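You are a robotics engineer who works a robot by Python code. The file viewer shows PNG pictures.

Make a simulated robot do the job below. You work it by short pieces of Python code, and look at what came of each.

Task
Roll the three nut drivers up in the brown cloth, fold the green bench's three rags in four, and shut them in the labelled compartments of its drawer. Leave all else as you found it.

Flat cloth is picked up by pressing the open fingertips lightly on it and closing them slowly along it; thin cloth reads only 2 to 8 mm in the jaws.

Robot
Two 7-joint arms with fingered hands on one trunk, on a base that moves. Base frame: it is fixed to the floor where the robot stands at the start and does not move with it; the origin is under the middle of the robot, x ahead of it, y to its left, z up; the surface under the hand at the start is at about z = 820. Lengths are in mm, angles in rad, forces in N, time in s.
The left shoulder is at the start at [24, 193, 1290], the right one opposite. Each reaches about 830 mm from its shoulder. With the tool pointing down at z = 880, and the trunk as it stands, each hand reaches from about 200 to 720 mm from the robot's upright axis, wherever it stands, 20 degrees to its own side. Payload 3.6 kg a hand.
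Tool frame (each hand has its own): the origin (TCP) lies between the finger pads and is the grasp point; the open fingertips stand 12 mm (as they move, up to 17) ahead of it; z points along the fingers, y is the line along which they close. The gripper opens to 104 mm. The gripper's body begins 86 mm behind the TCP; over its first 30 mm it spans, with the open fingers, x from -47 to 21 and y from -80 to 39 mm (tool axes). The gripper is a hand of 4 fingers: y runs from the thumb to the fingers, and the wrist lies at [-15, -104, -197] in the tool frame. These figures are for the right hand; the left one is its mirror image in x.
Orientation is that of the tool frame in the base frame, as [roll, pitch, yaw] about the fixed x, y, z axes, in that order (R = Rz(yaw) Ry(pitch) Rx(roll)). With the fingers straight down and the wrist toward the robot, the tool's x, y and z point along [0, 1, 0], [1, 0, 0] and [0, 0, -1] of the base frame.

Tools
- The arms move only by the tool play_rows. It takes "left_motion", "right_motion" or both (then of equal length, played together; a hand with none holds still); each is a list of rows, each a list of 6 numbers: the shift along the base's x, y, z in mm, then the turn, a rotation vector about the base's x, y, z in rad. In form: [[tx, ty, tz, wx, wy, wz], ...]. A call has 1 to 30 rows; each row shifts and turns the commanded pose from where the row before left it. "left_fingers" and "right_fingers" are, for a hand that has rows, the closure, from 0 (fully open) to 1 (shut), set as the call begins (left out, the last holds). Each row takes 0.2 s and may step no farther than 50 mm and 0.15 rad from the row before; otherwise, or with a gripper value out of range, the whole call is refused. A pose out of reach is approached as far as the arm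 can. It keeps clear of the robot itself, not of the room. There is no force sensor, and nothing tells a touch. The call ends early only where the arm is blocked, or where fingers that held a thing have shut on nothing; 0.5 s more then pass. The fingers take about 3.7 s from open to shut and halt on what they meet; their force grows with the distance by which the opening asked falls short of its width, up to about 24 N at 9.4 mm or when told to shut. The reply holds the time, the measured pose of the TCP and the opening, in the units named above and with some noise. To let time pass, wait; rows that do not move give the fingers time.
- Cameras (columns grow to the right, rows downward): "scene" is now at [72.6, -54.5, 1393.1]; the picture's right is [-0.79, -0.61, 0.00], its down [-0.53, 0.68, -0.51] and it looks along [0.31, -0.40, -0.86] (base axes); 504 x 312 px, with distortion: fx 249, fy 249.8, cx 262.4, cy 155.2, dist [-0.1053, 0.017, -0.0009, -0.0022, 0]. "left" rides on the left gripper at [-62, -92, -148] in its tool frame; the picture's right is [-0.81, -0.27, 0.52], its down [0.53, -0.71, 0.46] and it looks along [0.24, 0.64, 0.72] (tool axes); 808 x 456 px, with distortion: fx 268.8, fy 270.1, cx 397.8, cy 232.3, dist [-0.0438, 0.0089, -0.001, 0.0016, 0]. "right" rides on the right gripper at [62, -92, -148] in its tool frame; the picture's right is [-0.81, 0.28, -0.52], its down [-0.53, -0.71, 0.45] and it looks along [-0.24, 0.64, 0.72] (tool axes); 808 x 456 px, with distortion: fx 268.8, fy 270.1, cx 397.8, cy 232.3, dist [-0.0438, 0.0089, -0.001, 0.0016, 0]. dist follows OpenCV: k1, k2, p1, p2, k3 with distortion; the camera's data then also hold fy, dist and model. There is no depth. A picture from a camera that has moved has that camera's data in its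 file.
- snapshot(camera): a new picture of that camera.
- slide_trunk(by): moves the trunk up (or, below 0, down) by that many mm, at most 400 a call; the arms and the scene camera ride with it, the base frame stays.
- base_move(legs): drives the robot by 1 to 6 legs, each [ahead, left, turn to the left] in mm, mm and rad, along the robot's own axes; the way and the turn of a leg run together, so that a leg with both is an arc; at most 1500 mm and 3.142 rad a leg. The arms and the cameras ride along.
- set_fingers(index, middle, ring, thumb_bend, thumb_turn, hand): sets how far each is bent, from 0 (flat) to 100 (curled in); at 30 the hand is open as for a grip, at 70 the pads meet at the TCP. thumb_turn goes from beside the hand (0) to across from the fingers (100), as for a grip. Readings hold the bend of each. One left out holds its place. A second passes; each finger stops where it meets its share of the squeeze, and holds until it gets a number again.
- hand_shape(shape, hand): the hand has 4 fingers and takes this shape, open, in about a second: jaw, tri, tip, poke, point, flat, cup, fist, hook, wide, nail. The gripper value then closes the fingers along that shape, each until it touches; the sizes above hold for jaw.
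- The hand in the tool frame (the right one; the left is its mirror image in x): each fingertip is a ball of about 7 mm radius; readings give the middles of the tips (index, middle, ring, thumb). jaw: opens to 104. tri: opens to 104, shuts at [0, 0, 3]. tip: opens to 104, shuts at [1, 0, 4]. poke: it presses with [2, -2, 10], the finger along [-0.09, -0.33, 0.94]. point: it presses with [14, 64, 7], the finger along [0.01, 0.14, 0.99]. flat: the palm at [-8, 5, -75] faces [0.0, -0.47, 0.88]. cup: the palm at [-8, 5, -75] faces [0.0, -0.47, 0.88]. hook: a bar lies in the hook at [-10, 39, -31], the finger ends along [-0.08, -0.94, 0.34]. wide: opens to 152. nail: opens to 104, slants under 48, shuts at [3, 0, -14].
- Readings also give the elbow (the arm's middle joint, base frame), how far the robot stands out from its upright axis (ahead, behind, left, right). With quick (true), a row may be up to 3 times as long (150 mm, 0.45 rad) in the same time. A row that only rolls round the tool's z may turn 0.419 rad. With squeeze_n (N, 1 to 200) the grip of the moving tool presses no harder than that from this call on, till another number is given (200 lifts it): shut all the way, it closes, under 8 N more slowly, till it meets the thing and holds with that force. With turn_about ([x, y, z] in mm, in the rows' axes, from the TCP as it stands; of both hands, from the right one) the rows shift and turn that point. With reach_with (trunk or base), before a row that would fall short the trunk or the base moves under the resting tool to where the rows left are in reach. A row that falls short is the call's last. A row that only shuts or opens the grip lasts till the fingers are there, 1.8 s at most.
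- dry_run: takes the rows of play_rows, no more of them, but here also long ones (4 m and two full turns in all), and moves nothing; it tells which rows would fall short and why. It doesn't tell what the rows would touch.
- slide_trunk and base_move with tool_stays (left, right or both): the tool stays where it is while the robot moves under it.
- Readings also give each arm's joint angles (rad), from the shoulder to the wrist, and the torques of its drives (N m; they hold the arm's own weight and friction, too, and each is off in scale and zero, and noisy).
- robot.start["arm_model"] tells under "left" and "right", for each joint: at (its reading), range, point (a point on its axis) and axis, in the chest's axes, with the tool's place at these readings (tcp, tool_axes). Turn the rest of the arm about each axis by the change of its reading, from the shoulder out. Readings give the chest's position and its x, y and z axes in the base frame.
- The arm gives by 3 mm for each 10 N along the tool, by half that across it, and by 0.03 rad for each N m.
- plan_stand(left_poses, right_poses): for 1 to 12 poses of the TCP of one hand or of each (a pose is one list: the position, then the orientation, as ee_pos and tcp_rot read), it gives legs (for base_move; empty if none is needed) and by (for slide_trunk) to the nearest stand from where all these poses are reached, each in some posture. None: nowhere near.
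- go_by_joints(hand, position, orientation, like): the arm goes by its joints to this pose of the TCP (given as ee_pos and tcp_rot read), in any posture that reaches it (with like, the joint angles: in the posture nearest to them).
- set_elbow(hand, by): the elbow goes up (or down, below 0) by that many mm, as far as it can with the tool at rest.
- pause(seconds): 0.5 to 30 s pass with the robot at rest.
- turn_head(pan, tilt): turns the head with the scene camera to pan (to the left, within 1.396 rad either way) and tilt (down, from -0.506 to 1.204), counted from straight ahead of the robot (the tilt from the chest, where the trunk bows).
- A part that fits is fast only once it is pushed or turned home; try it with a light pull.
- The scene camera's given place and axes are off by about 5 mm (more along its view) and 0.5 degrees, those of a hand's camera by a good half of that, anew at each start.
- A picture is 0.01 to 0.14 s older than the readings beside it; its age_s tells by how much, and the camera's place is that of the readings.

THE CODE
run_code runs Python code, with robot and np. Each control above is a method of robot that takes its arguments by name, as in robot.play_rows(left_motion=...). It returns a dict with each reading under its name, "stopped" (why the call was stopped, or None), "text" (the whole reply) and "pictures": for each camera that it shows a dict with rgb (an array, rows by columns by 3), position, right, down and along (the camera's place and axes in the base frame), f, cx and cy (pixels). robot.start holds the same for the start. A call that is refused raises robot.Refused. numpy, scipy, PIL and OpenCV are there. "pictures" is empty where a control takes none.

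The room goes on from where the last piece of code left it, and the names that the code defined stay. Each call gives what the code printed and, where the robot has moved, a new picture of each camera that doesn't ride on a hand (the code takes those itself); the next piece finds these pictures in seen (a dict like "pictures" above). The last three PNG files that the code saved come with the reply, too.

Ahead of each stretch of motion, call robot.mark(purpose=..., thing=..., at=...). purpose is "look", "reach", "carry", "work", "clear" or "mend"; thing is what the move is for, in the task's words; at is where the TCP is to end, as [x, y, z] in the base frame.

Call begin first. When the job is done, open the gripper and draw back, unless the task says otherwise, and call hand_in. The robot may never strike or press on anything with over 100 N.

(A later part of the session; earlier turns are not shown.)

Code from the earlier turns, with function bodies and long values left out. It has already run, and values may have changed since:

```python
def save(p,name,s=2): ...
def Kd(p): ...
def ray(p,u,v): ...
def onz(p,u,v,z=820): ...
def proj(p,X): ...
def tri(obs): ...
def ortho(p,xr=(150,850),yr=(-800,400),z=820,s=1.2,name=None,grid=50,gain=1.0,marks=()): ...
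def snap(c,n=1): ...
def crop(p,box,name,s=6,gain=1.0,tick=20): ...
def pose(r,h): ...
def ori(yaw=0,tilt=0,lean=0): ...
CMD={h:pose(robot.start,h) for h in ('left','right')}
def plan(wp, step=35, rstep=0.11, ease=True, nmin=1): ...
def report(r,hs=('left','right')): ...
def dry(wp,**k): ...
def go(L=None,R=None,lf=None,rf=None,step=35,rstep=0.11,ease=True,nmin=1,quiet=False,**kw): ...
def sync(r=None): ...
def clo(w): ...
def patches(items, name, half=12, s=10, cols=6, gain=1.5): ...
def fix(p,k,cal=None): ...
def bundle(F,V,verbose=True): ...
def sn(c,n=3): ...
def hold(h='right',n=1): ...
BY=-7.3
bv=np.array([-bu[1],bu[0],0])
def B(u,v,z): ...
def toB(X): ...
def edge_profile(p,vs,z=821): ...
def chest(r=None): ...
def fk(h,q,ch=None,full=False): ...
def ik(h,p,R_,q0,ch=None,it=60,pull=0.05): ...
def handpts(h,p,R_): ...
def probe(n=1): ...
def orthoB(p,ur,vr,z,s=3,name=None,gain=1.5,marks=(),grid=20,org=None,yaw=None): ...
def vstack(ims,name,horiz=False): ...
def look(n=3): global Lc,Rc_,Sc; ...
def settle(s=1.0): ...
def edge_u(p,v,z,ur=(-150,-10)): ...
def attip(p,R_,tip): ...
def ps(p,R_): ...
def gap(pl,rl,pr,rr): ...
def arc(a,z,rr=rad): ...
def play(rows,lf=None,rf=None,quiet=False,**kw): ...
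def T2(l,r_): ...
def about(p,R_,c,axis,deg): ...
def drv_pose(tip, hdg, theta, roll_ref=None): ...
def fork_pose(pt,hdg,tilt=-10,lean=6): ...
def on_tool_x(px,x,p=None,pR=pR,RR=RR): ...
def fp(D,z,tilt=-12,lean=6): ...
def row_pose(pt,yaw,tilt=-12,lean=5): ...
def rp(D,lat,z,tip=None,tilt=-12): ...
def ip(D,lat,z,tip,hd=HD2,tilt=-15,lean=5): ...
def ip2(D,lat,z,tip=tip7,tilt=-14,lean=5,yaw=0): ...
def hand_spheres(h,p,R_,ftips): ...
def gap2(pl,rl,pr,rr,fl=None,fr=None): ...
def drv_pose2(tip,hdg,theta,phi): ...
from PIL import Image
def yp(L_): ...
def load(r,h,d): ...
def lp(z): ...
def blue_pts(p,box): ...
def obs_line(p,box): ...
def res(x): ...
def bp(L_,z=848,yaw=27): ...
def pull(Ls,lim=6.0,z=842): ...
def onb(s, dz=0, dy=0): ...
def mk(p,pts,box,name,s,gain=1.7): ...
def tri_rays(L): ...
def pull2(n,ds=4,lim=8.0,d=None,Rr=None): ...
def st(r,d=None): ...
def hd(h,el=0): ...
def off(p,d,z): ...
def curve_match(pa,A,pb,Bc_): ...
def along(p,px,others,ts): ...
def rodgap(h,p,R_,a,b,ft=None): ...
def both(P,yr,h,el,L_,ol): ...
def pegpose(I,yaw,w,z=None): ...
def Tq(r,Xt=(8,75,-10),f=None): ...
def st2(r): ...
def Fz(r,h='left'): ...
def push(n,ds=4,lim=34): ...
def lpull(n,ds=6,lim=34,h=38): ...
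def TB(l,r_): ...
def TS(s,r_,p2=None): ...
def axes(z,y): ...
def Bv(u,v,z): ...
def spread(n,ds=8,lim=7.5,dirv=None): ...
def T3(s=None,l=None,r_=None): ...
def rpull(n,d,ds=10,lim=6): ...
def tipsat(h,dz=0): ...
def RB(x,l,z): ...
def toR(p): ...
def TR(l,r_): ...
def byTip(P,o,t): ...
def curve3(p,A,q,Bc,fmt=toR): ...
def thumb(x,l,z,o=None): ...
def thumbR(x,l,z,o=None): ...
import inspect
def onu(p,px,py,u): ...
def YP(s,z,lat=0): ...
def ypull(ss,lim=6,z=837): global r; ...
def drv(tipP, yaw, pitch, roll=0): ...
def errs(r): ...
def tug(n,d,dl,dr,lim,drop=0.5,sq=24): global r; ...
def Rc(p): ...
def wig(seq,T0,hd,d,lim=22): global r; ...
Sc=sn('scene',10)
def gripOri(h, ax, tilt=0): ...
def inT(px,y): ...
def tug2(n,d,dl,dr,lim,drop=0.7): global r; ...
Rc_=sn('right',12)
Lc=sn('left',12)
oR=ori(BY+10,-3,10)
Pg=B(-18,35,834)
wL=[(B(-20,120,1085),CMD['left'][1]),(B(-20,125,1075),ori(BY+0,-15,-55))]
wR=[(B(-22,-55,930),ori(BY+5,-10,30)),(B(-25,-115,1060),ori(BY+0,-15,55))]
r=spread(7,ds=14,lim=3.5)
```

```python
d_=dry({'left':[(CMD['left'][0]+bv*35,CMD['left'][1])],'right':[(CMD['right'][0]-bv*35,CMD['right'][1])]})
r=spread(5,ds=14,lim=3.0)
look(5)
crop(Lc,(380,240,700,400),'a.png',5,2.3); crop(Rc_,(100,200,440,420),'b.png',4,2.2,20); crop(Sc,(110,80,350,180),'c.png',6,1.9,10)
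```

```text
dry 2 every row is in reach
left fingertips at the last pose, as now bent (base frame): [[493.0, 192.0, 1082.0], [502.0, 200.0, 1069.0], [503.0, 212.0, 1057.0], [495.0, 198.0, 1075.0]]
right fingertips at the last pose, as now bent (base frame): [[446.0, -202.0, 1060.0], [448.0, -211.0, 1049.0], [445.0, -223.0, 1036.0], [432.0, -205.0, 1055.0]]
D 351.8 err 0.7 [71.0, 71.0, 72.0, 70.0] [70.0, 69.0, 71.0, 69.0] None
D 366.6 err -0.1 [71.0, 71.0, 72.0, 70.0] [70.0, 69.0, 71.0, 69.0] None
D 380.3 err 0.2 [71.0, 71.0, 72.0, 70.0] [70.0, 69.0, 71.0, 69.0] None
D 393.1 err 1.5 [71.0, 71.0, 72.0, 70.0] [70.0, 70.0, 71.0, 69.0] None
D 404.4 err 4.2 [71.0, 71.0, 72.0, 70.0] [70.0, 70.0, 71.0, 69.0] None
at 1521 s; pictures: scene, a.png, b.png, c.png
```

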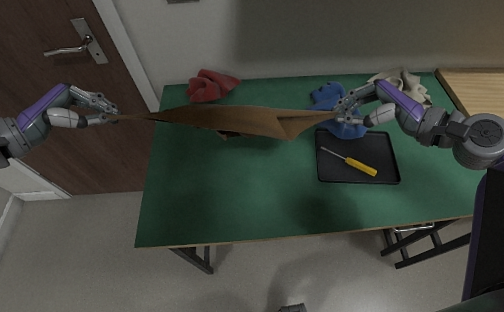

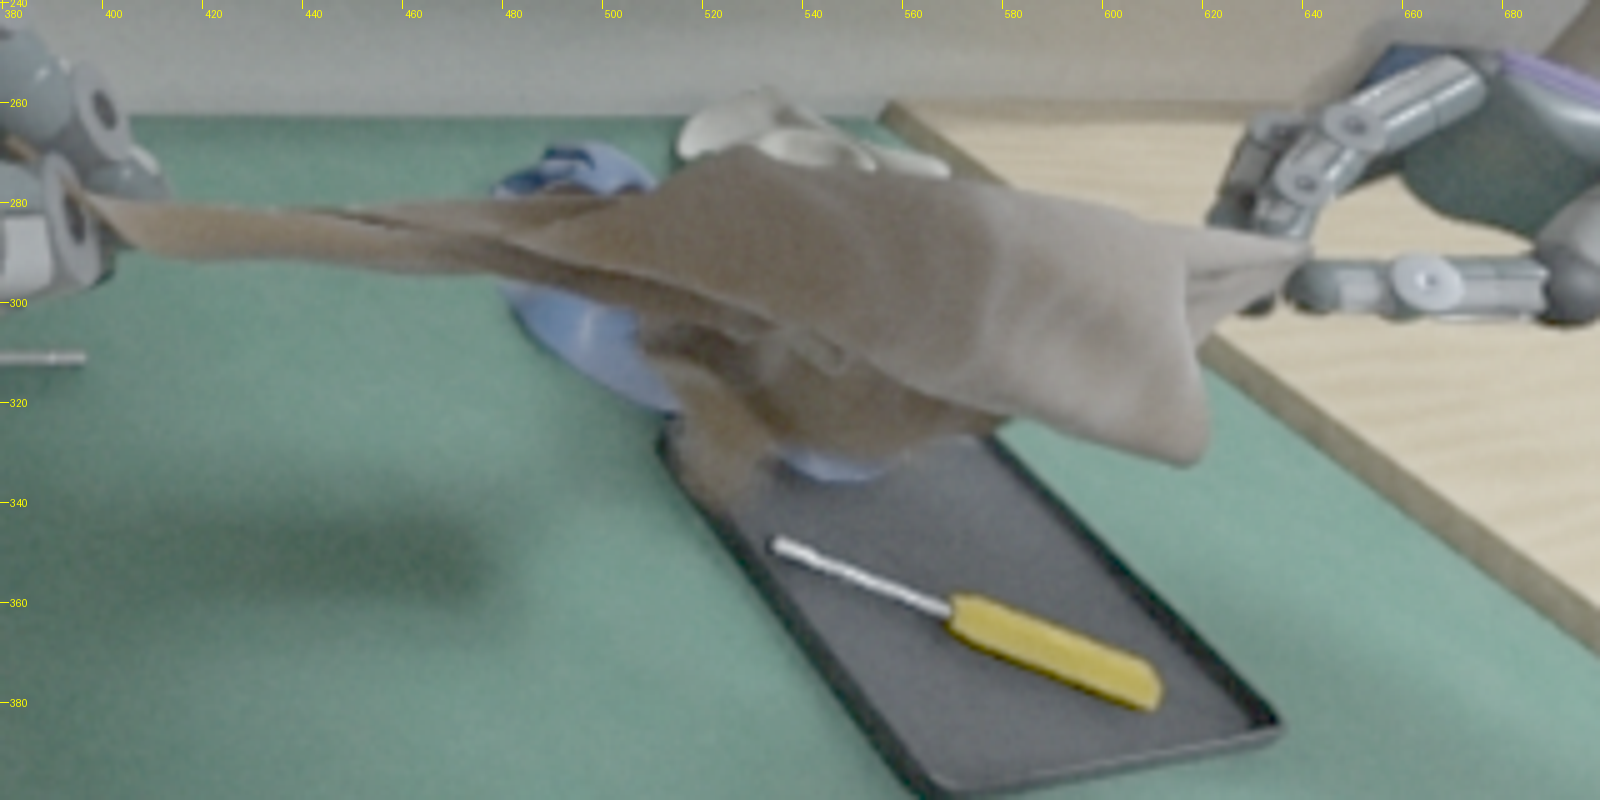

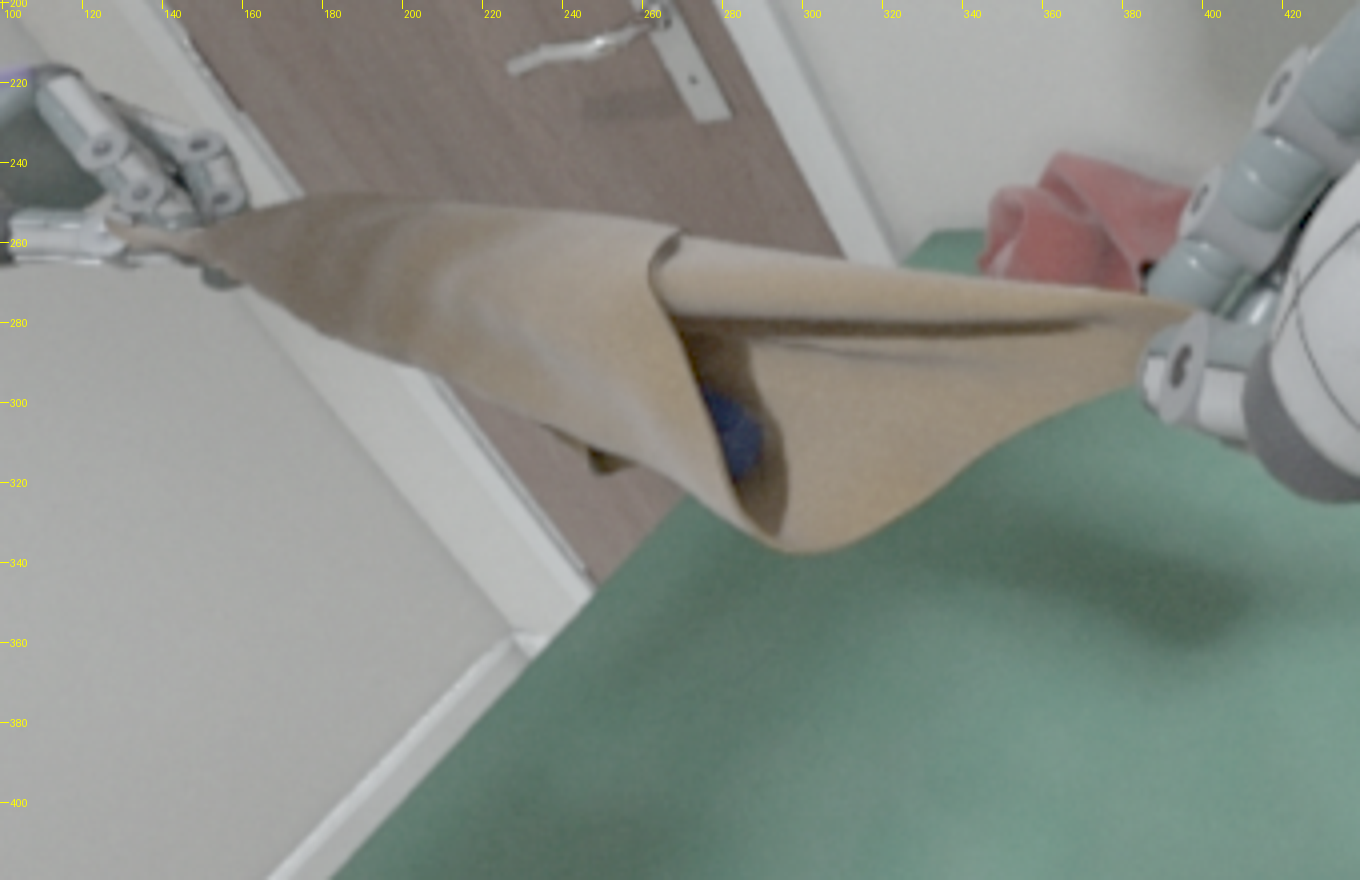

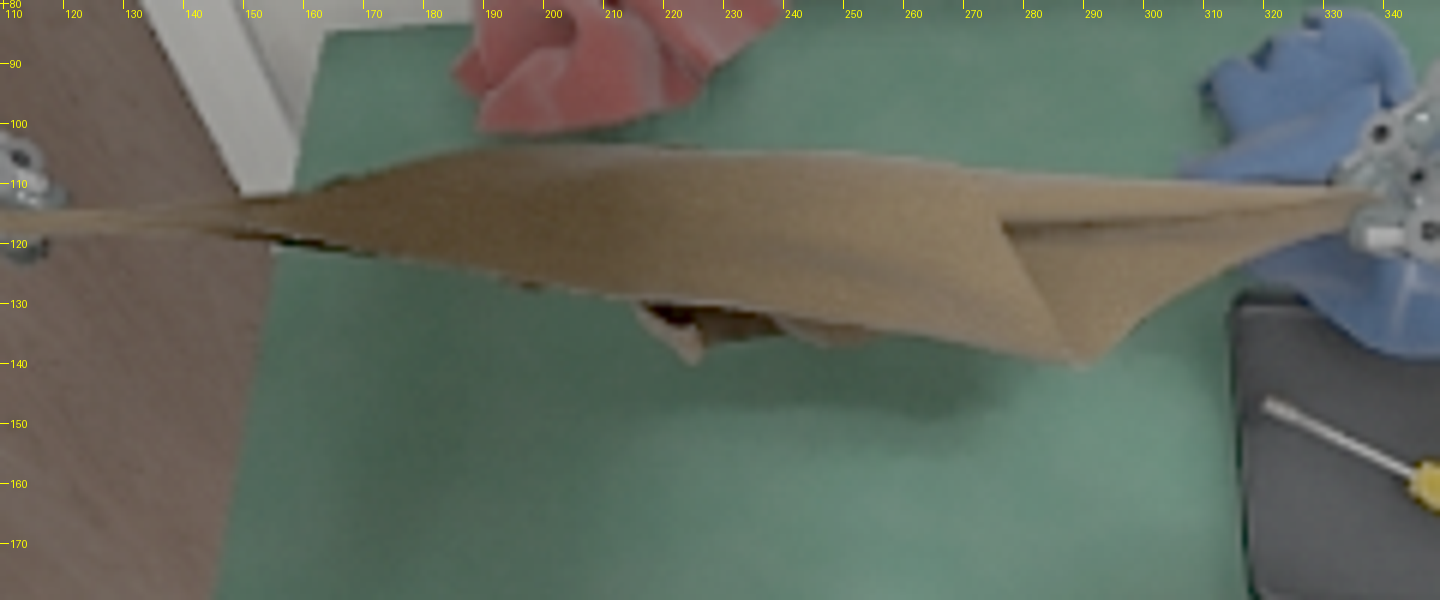

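```python
pl,rl=CMD['left']; pr,rr=CMD['right']; print(toB(pl).round(),toB(pr).round())
oLd=ori(BY-5,-8,-22); oRd=ori(BY+5,-8,22)
wL=[(B(-20,212,990),ori(BY,-12,-45)),(B(-18,212,905),ori(BY,-10,-32)),(B(10,211,868),oLd),(B(36,210,845),oLd)]
wR=[(B(-22,-172,985),ori(BY,-12,45)),(B(-18,-170,905),ori(BY,-10,32)),(B(10,-168,868),oRd),(B(36,-165,845),oRd)]
d_=dry({'left':wL,'right':wR})
if 'every row' in d_['text']:
    robot.mark(purpose='mend',thing='brown cloth (lay it out)',at=wR[-1][0].tolist())
    r=go(L=wL,R=wR,step=[24,20,14,14],quiet=True); print(r['stopped'],[e.round(1) for e in errs(r)])
    look(5)
    crop(Lc,(360,120,720,400),'a.png',4,2.3); crop(Rc_,(100,100,440,400),'b.png',4,2.2,20); crop(Sc,(140,100,340,220),'c.png',7,1.9,10)
```

```text
[ -18.  209. 1080.] [ -27. -199. 1055.]
dry 9 every row is in reach
left fingertips at the last pose, as now bent (base frame): [[548.0, 186.0, 845.0], [556.0, 200.0, 838.0], [557.0, 216.0, 836.0], [550.0, 194.0, 843.0]]
right fingertips at the last pose, as now bent (base frame): [[512.0, -176.0, 845.0], [513.0, -190.0, 839.0], [507.0, -207.0, 836.0], [498.0, -180.0, 844.0]]
None [array([-0.3, -0.1,  1. ]), array([ 1.6, -0.2,  0.5])]
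at 1524 s; pictures: scene, a.png, b.png, c.png
```

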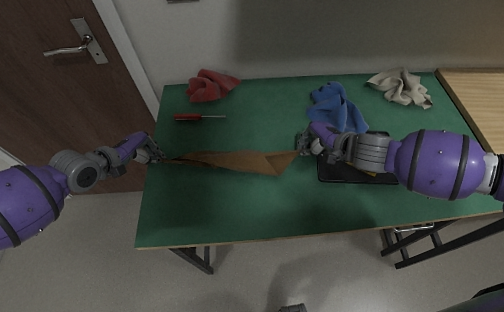

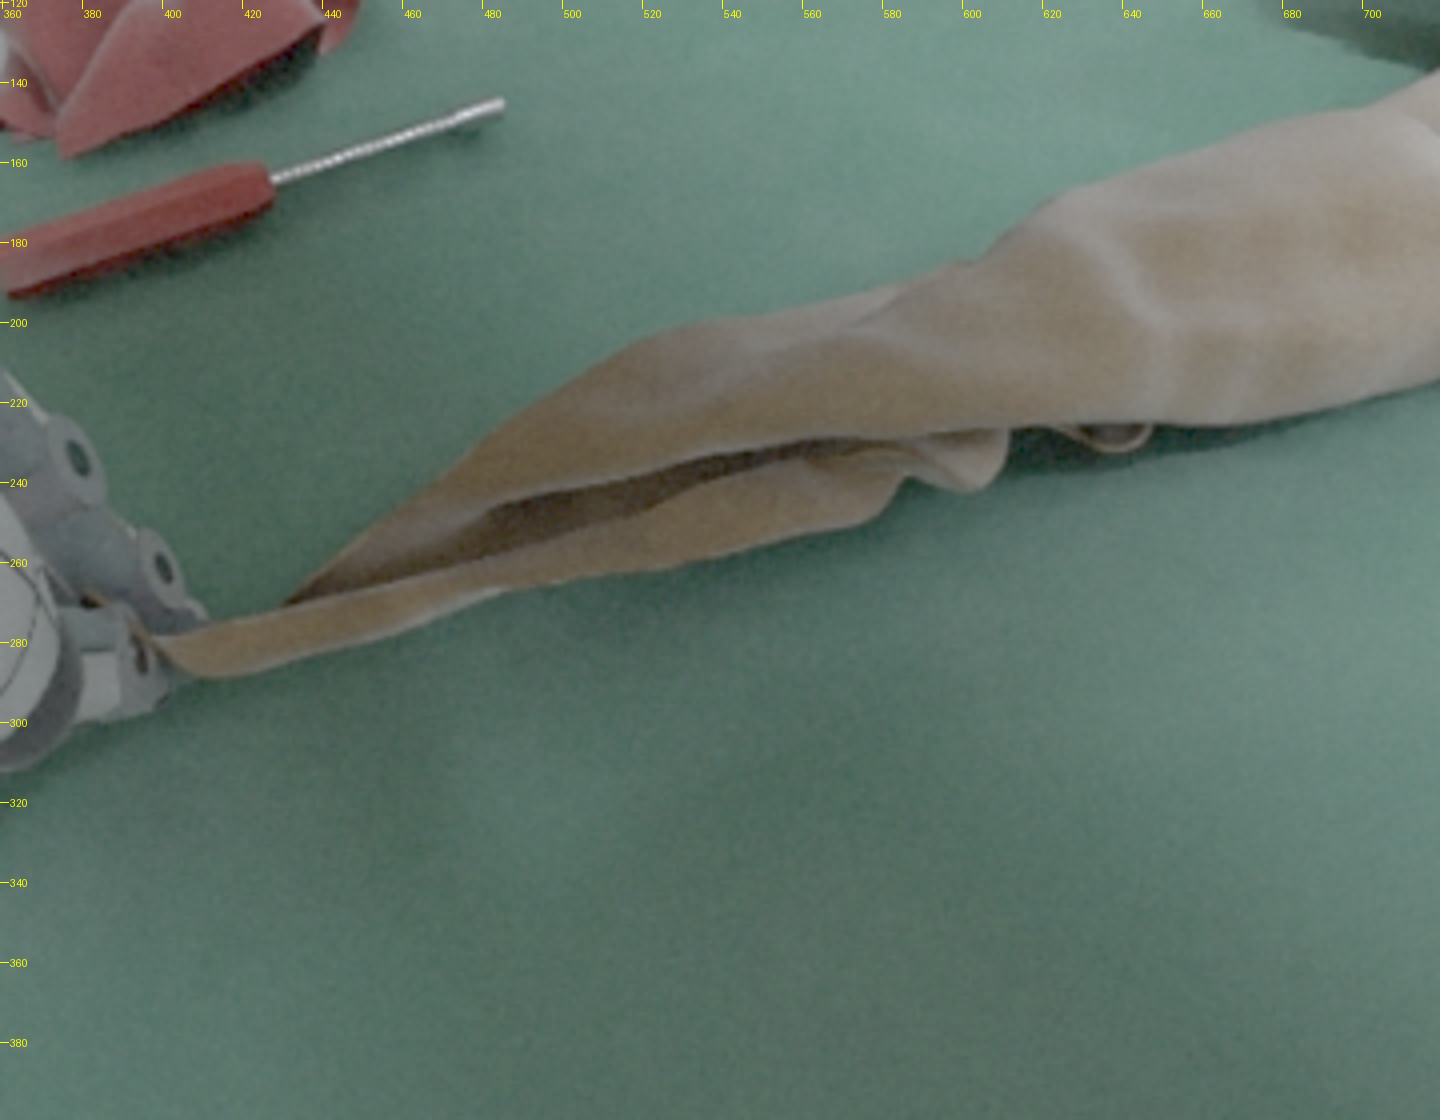

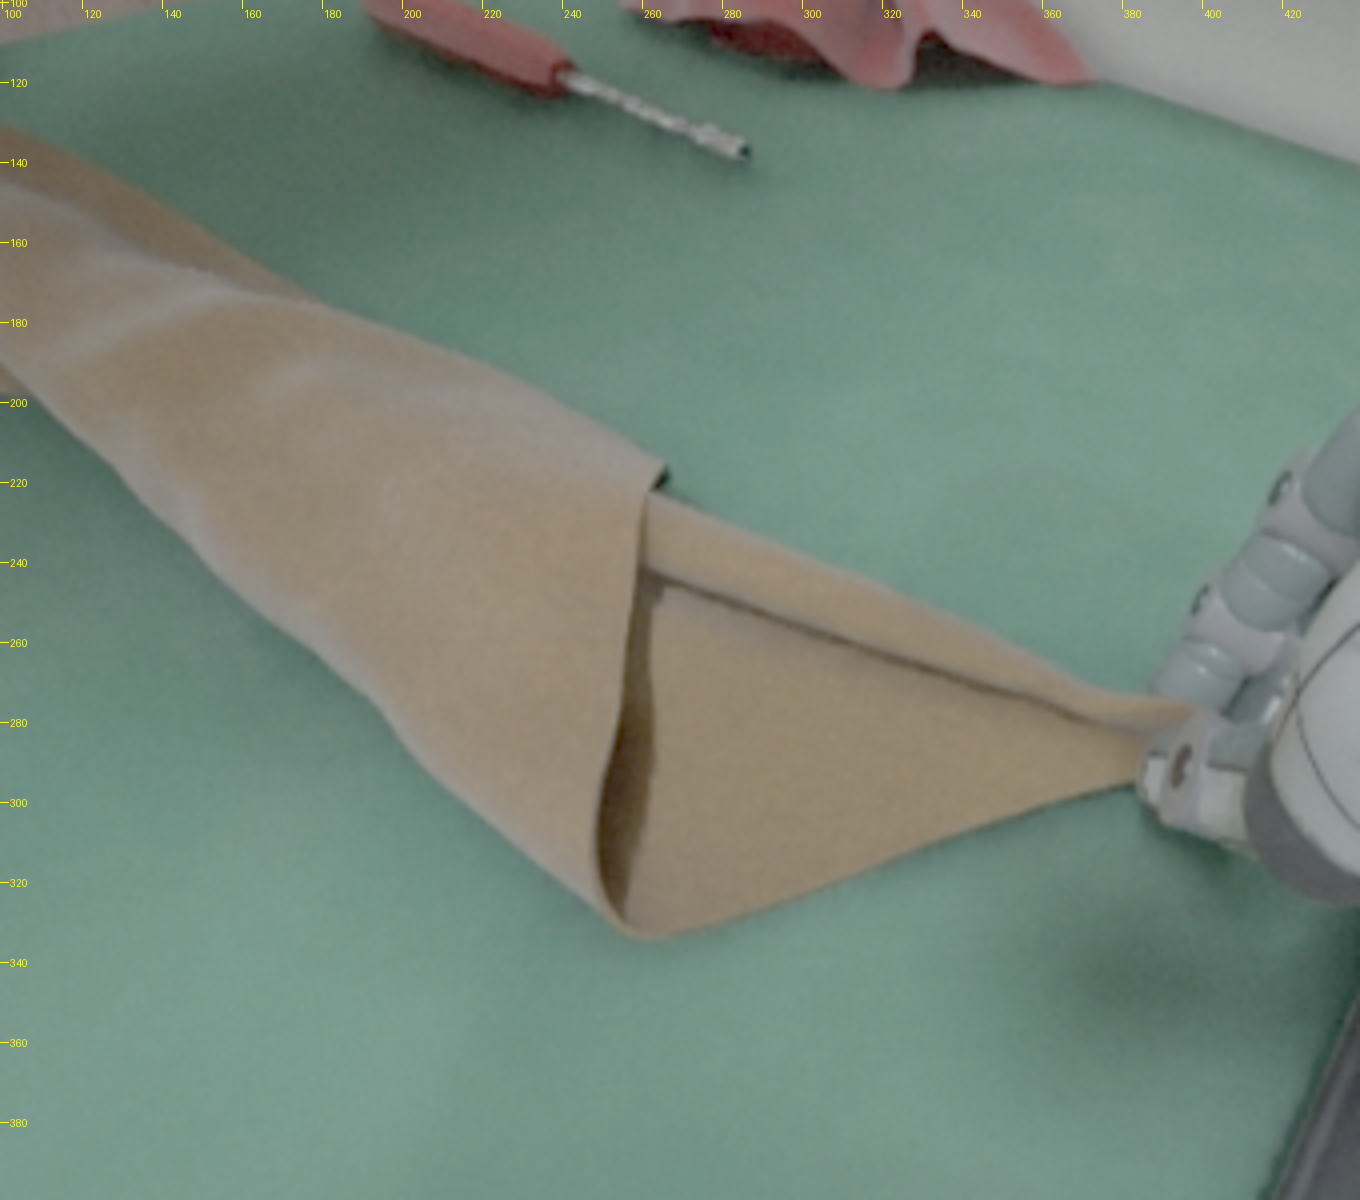

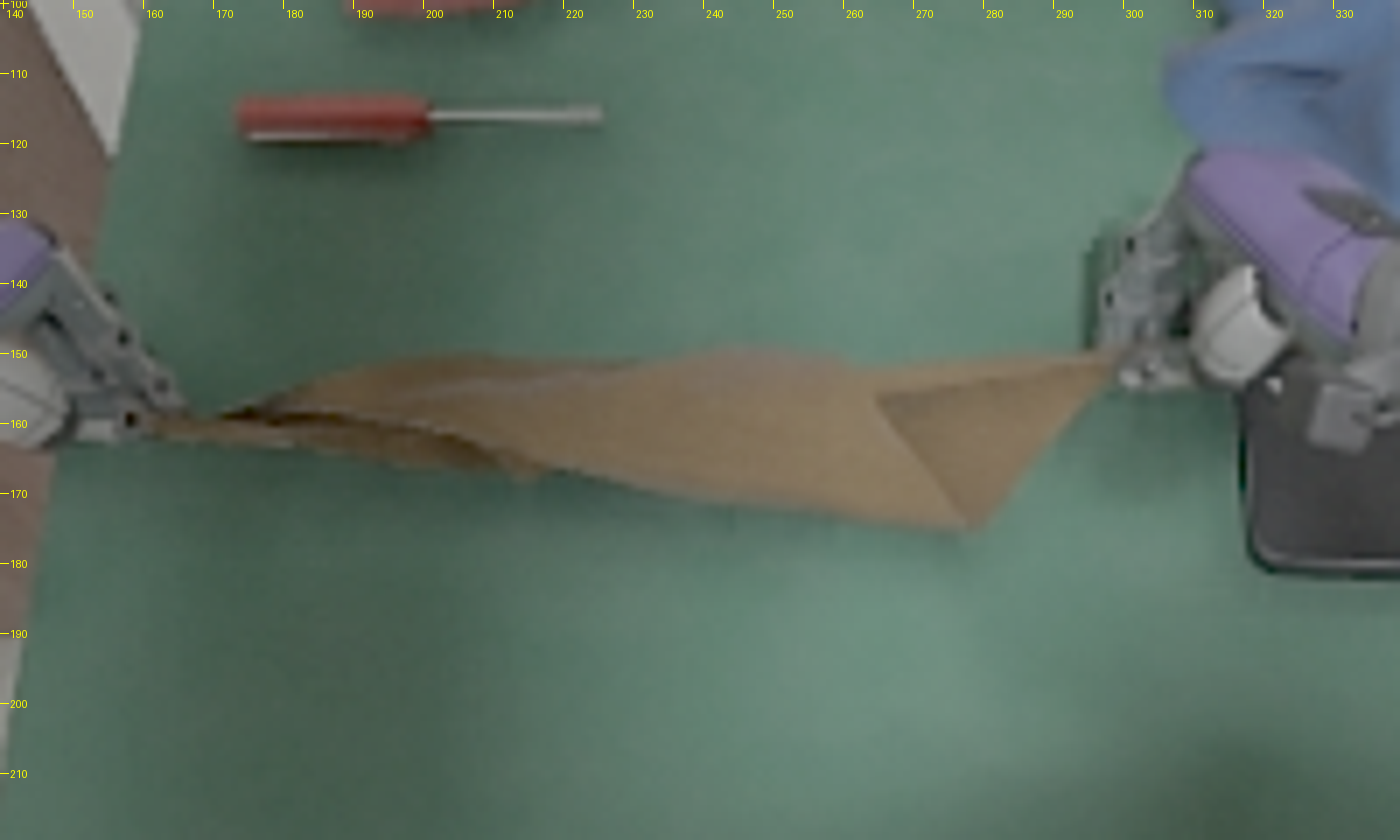

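```python
wL=[(B(25,212,885),oLd),(B(0,214,915),oLd),(B(-35,212,885),oLd),(B(-62,210,845),oLd)]
wR=[(B(25,-168,885),oRd),(B(0,-170,915),oRd),(B(-35,-168,885),oRd),(B(-62,-165,846),oRd)]
d_=dry({'left':wL,'right':wR})
if 'every row' in d_['text']:
    robot.mark(purpose='mend',thing='brown cloth (turn it over)',at=wR[-1][0].tolist())
    r=go(L=wL,R=wR,step=16,quiet=True); print(r['stopped'],[e.round(1) for e in errs(r)])
    look(6)
    crop(Lc,(360,120,780,340),'a.png',4,2.3); crop(Rc_,(60,80,440,340),'b.png',4,2.2,20); crop(Sc,(140,130,340,240),'c.png',7,1.9,10)
```

```text
dry 6 every row is in reach
left fingertips at the last pose, as now bent (base frame): [[451.0, 198.0, 845.0], [459.0, 212.0, 838.0], [460.0, 229.0, 836.0], [454.0, 207.0, 844.0]]
right fingertips at the last pose, as now bent (base frame): [[415.0, -163.0, 846.0], [415.0, -177.0, 840.0], [410.0, -194.0, 837.0], [401.0, -167.0, 844.0]]
None [array([-0.6,  0.6,  1.1]), array([1. , 0.3, 0.3])]
at 1527 s; pictures: scene, a.png, b.png, c.png
```

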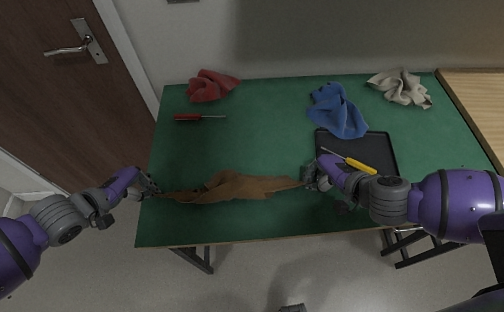

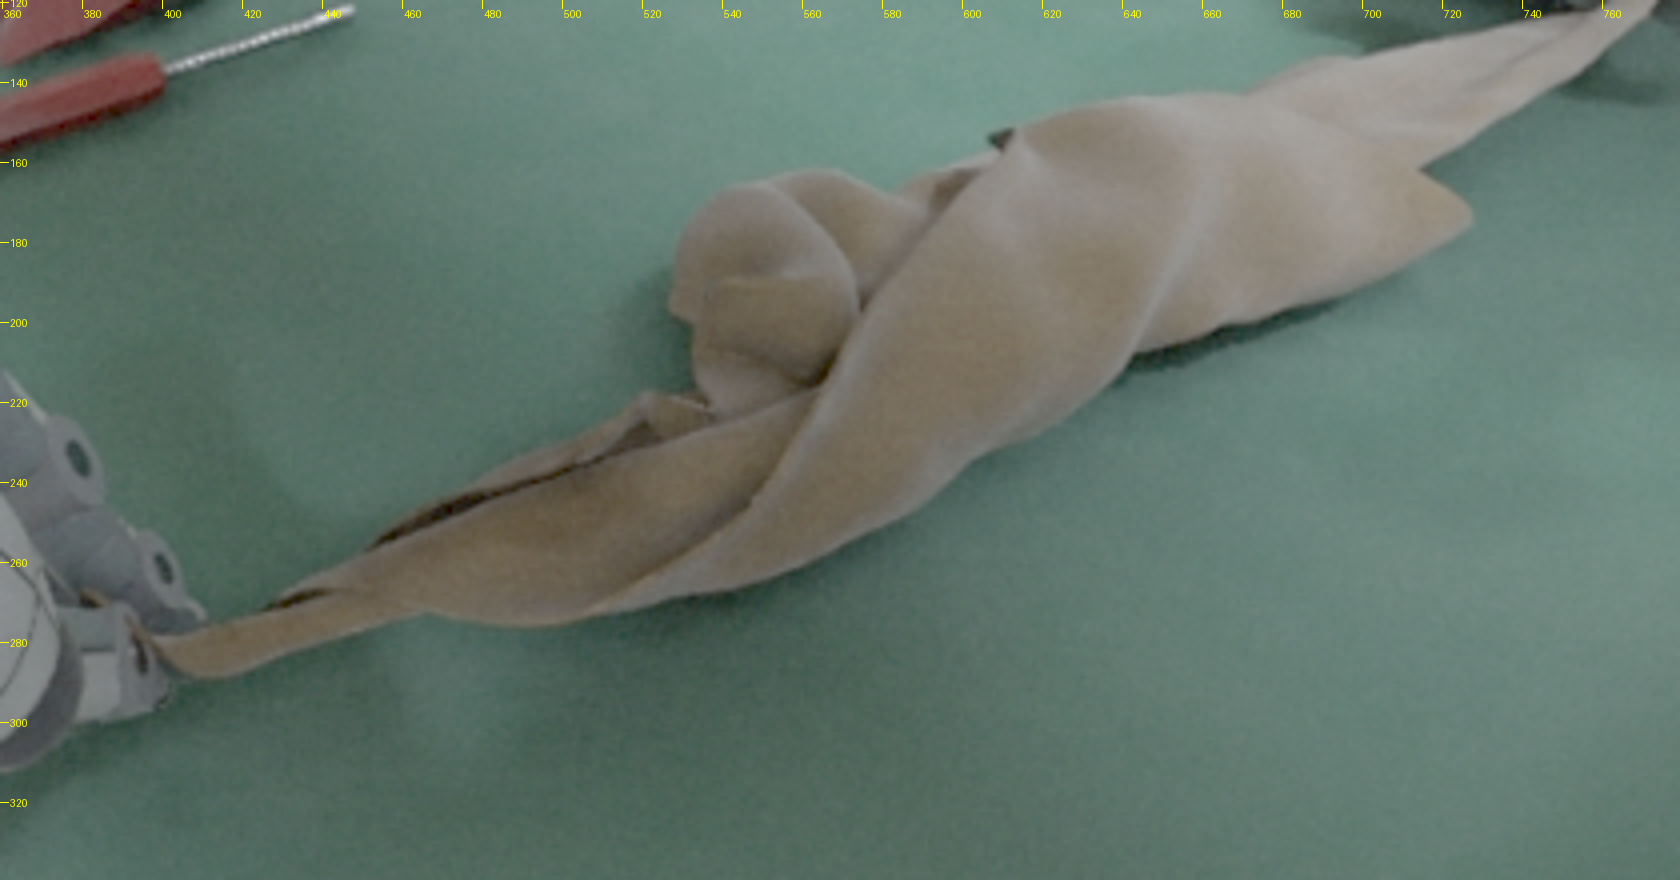

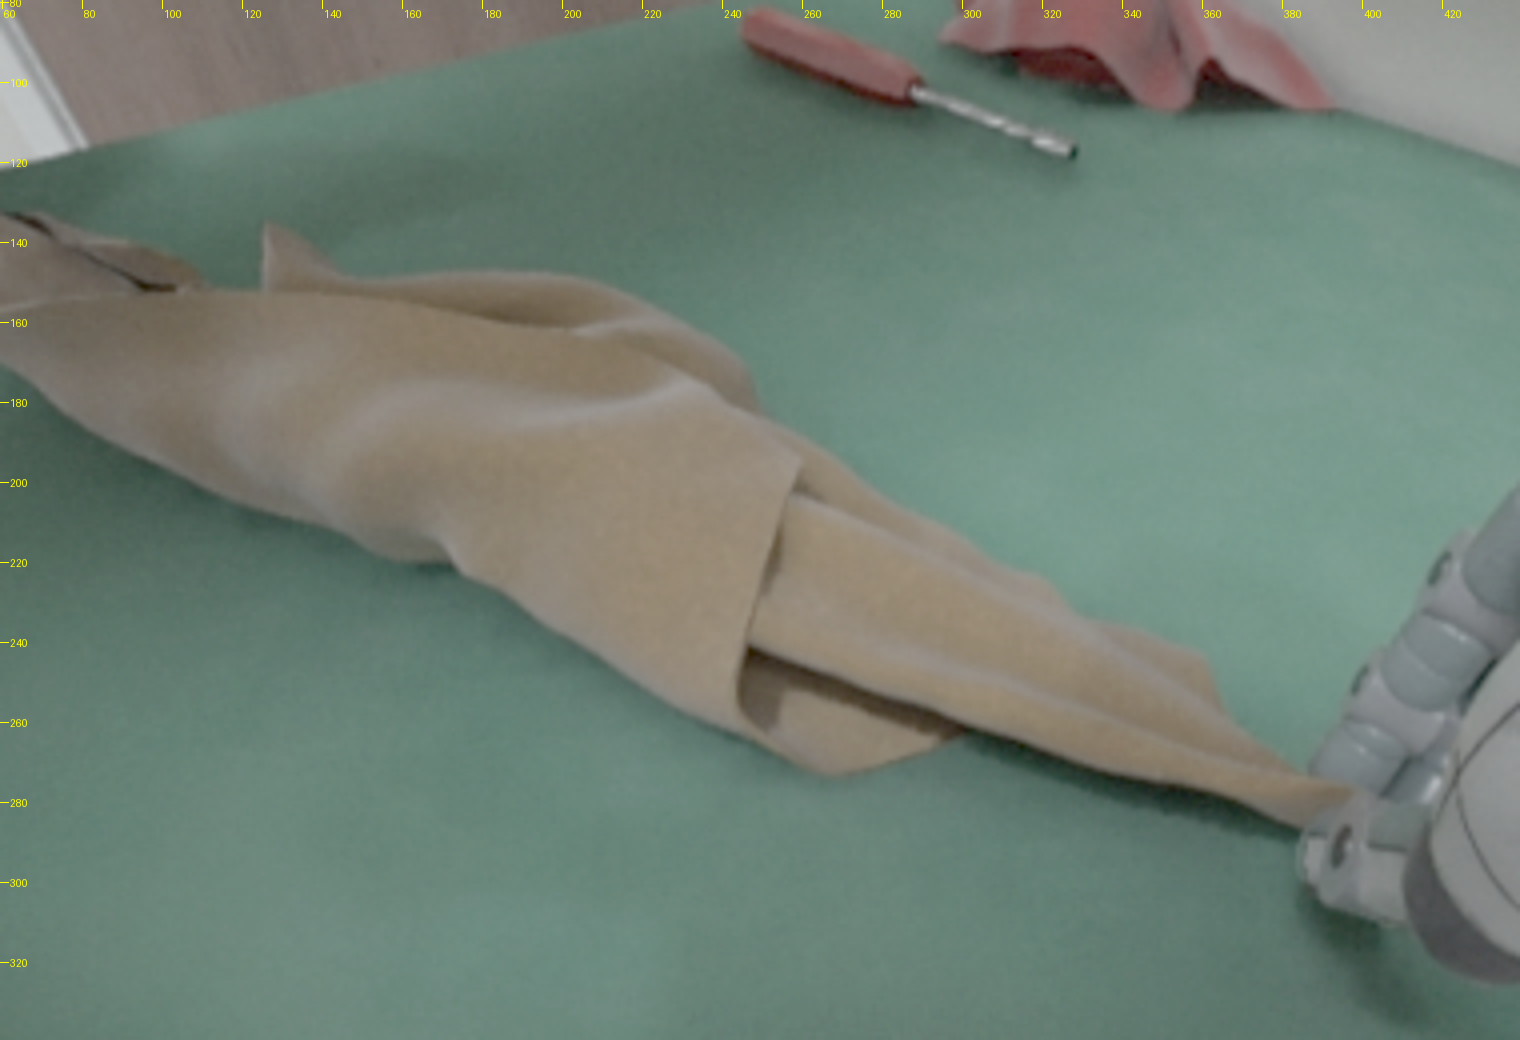

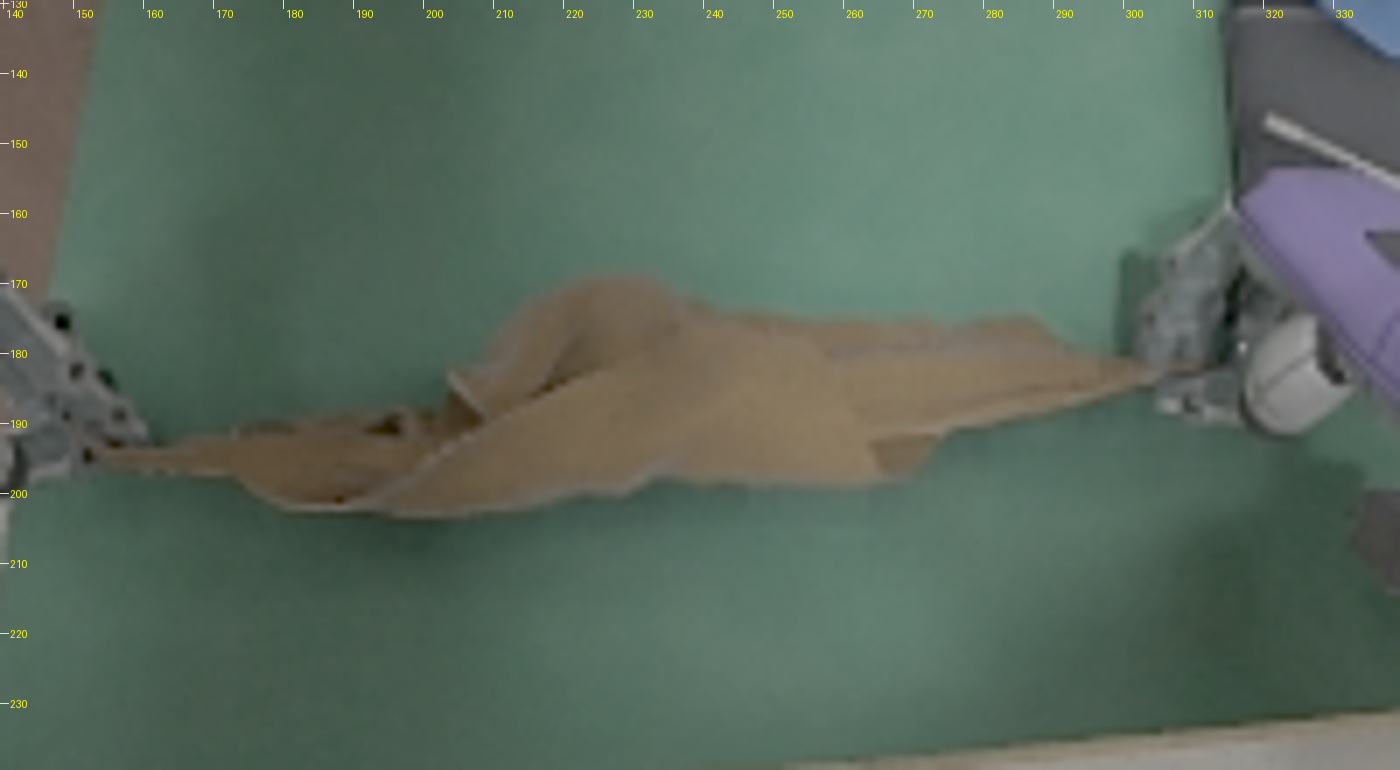

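```python
print('right edge'); _=curve3(Rc_,[(245,255),(247,240),(253,215),(259,195)],Sc,[(265,197),(262,190),(258,182),(254,177)],fmt=toB)
print('left edge'); _=curve3(Lc,[(545,248),(562,215),(585,185),(605,163),(615,153)],Sc,[(193,201),(205,191),(220,184),(232,178),(240,174)],fmt=toB)
print('top'); _=curve3(Rc_,[(200,162),(230,175),(245,183)],Lc,[(585,185),(605,163),(615,152),(630,146),(660,142),(675,144)],fmt=toB)
print('small tip',toB(onz(Lc,607,154,850)).round(), 'bunch',T3((204,183),(527,196),(126,135)))
crop(Lc,(500,125,700,245),'a.png',7,2.3,10); crop(Rc_,(150,130,300,230),'b.png',9,2.2,10)
```

```text
right edge
(245, 255) [(array([-86., -58., 837.]), array([265., 196.]))]
(247, 240) [(array([-79., -54., 843.]), array([263., 192.]))]
(253, 215) [(array([-63., -47., 852.]), array([260., 185.]))]
(259, 195) [(array([-45., -38., 855.]), array([255., 179.]))]
left edge
(545, 248) [(array([-87., 108., 847.]), array([195., 199.]))]
(562, 215) [(array([-77.,  88., 859.]), array([203., 193.]))]
(585, 185) [(array([-65.,  58., 865.]), array([215., 186.]))]
(605, 163) [(array([-61.,  39., 874.]), array([223., 183.])), (array([-60.,  38., 873.]), array([223., 182.]))]
(615, 153) [(array([-61.,  32., 879.]), array([225., 181.]))]
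top
(200, 162) [(array([-48.,  14., 866.]), array([613., 155.])), (array([-48.,  13., 866.]), array([613., 154.])), (array([-49.,  12., 868.]), array([616., 151.])), (array([-49.,  11., 868.]), array([617., 151.])), (array([-49.,  11., 868.]), array([618., 151.])), (array([-49.,  11., 869.]), array([619., 150.])), (array([-50.,  10., 869.]), array([620., 150.])), (array([-50.,  10., 869.]), array([621., 150.])), (array([-50.,   9., 869.]), array([622., 149.])), (array([-51.,   9., 870.]), array([623., 149.])), (array([-51.,   8., 870.]), array([624., 149.])), (array([-51.,   8., 870.]), array([625., 148.])), (array([-52.,   8., 871.]), array([626., 148.])), (array([-52.,   7., 871.]), array([627., 147.])), (array([-52.,   7., 871.]), array([627., 147.])), (array([-52.,   6., 871.]), array([628., 147.])), (array([-54.,   4., 873.]), array([634., 145.])), (array([-55.,   3., 873.]), array([637., 145.]))]
(230, 175) [(array([-37.,  -2., 855.]), array([612., 155.])), (array([-37.,  -2., 855.]), array([613., 155.])), (array([-38.,  -4., 858.]), array([616., 151.])), (array([-39.,  -5., 858.]), array([617., 151.])), (array([-39.,  -5., 858.]), array([618., 151.])), (array([-39.,  -6., 859.]), array([619., 150.])), (array([-40.,  -6., 859.]), array([620., 150.])), (array([-40.,  -7., 859.]), array([621., 150.])), (array([-40.,  -7., 860.]), array([622., 149.])), (array([-41.,  -7., 860.]), array([623., 149.])), (array([-41.,  -8., 860.]), array([624., 149.])), (array([-41.,  -8., 861.]), array([625., 148.])), (array([-42.,  -9., 861.]), array([626., 148.])), (array([-42.,  -9., 861.]), array([627., 147.])), (array([-42.,  -9., 862.]), array([627., 147.])), (array([-43., -10., 862.]), array([628., 147.])), (array([-46., -13., 864.]), array([636., 145.]))]
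(245, 183) [(array([-31., -10., 847.]), array([610., 158.])), (array([-44., -24., 860.]), array([642., 144.]))]
small tip [-28.  -9. 850.] bunch (array([-49.,  90., 861.]), array([4.5, 3.1, 2.8]), 121)
at 1527 s; pictures: a.png, b.png
```

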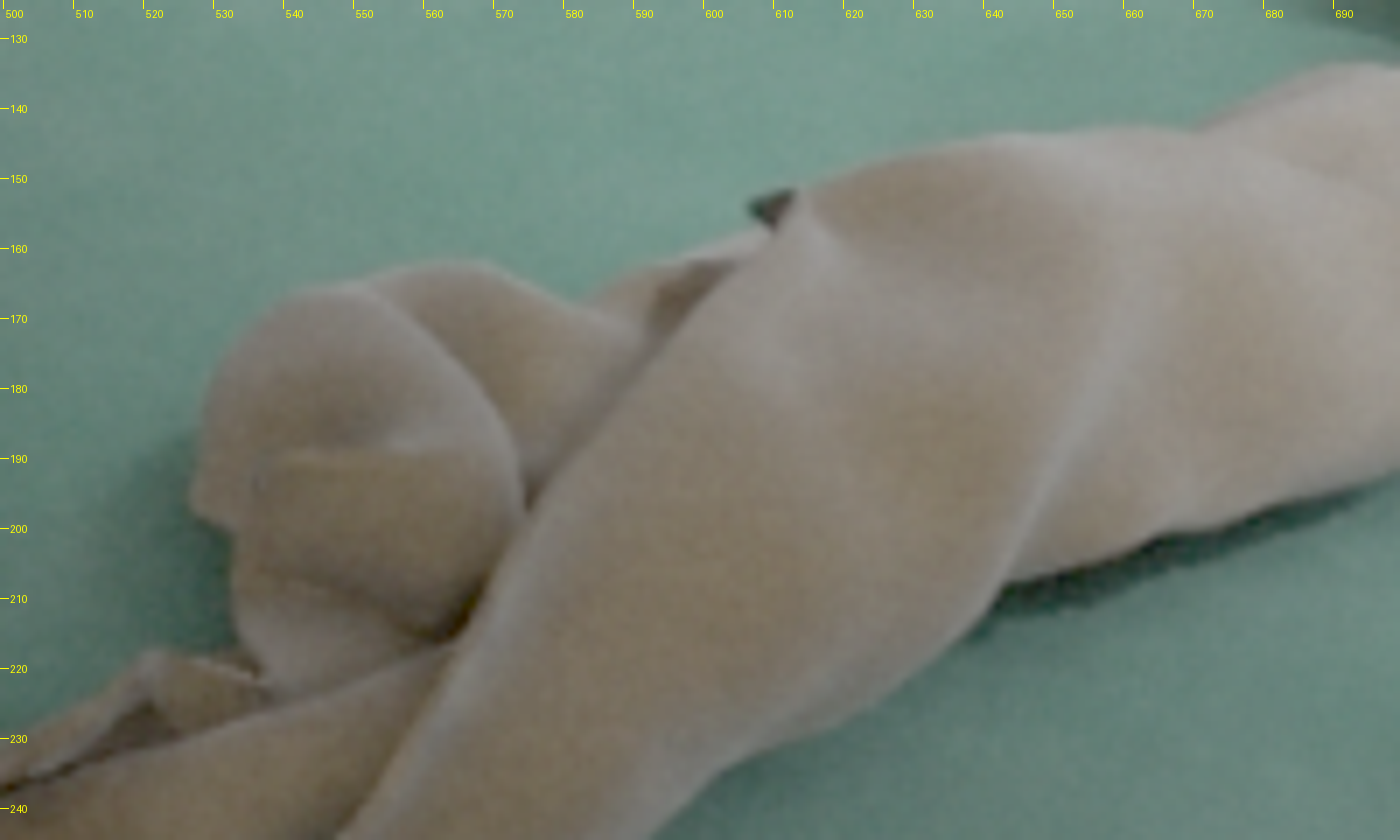

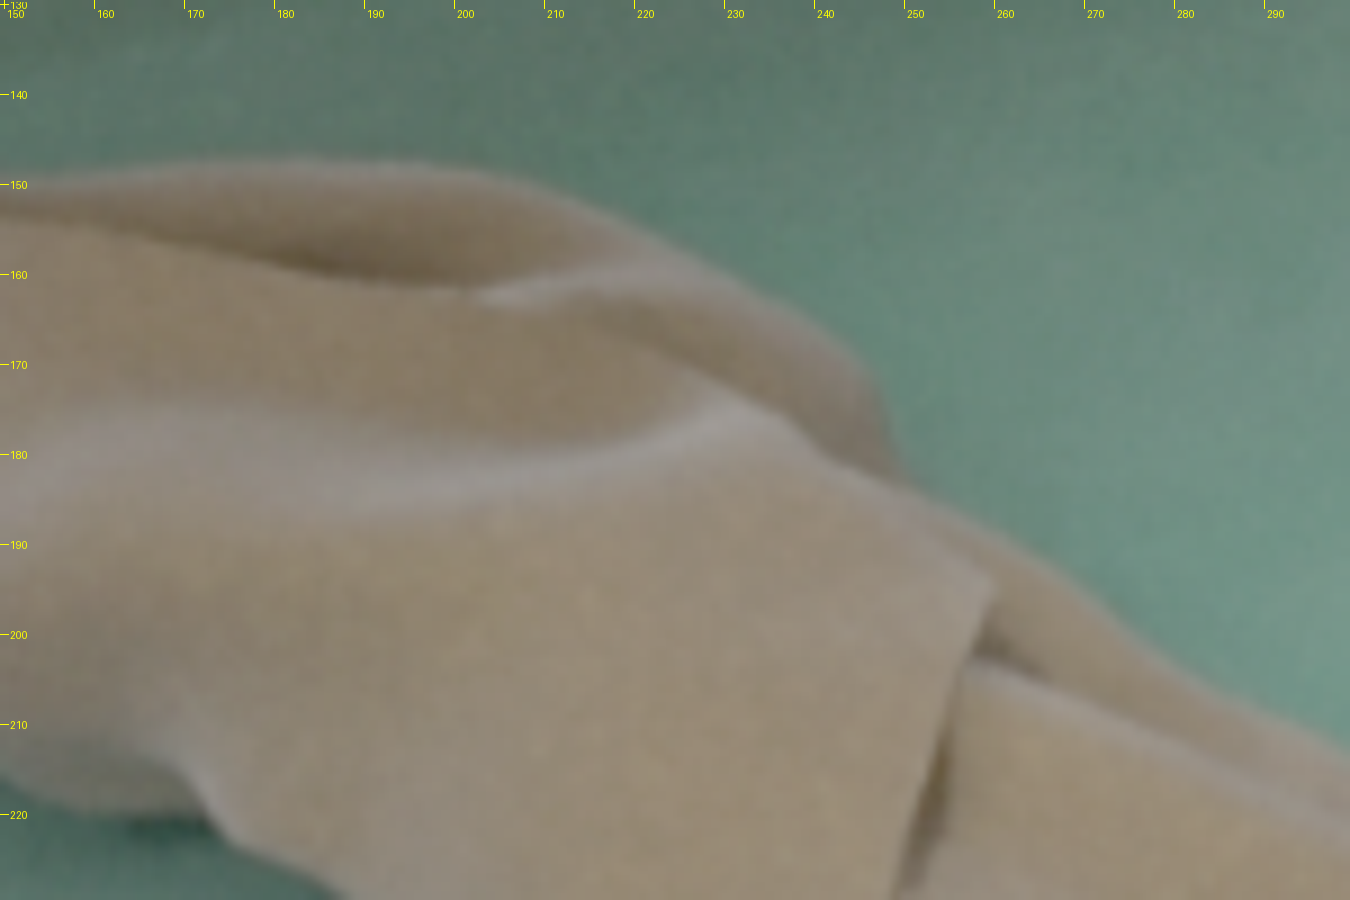

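```python
import time
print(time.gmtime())
Lc,Rc_,Sc=look(2)
save(Lc,'L.png') if False else None
from PIL import Image
Image.fromarray(Lc['rgb']).save('L.png'); Image.fromarray(Rc_['rgb']).save('R.png'); Image.fromarray(Sc['rgb']).resize((1008,624),Image.LANCZOS).save('S.png')
import inspect
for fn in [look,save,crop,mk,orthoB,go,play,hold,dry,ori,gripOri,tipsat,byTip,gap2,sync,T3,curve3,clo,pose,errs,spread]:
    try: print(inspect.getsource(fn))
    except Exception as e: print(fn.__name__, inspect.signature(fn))
```

```text
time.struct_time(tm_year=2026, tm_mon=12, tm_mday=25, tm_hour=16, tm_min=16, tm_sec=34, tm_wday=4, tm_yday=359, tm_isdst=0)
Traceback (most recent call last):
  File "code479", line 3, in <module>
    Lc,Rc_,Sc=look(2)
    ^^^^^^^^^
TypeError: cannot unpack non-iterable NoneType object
at 1527 s; pictures: none, as the robot has not moved
```

```python
from PIL import Image
Image.fromarray(Lc['rgb']).save('L.png'); Image.fromarray(Rc_['rgb']).save('R.png'); Image.fromarray(Sc['rgb']).resize((1008,624),Image.LANCZOS).save('S.png')
```

```text
at 1527 s; pictures: L.png, R.png, S.png
```

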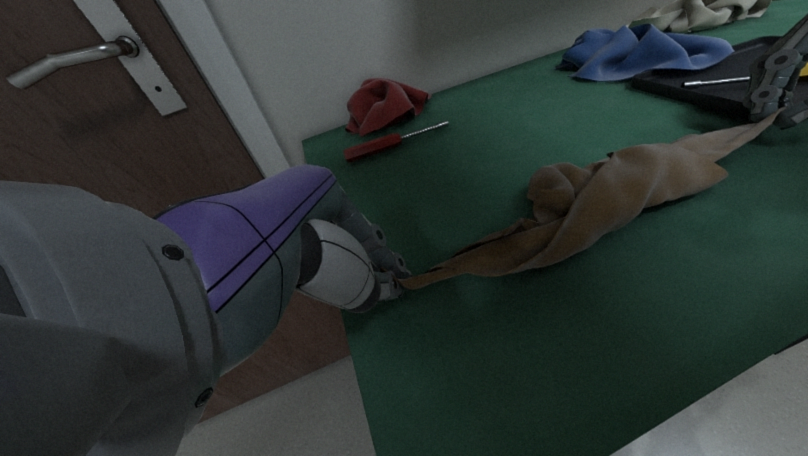

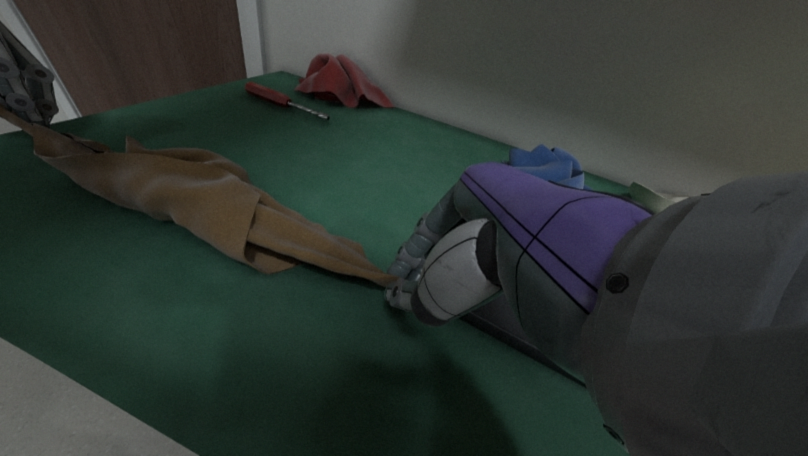

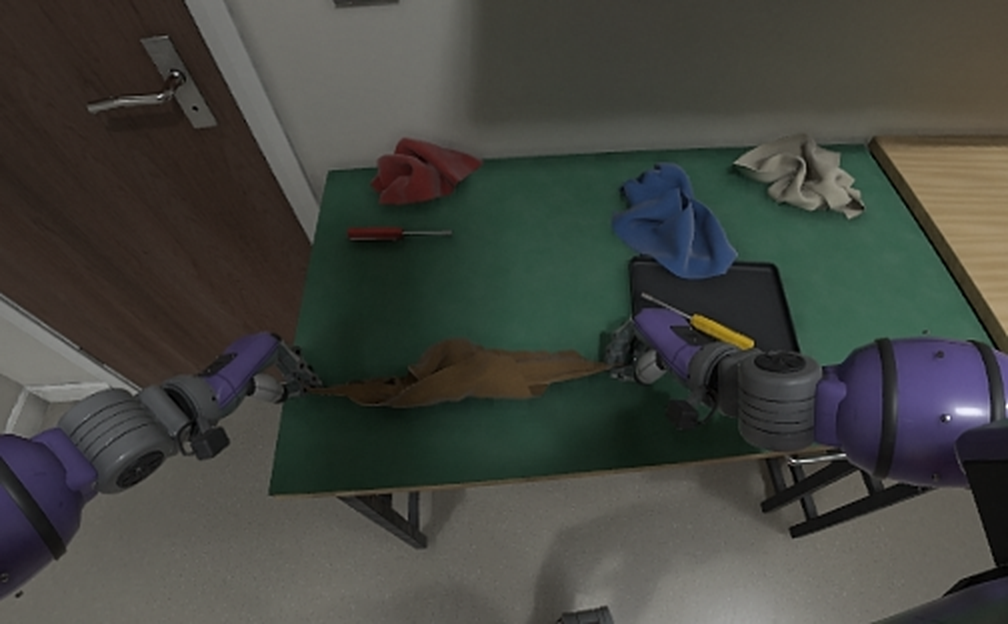

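```python
look(5)
crop(Lc,(390,100,808,310),'a.png',3,1.9); crop(Rc_,(0,90,420,300),'b.png',3,1.9); crop(Sc,(140,150,330,220),'c.png',7,1.8,10)
```

```text
at 1527 s; pictures: a.png, b.png, c.png
```

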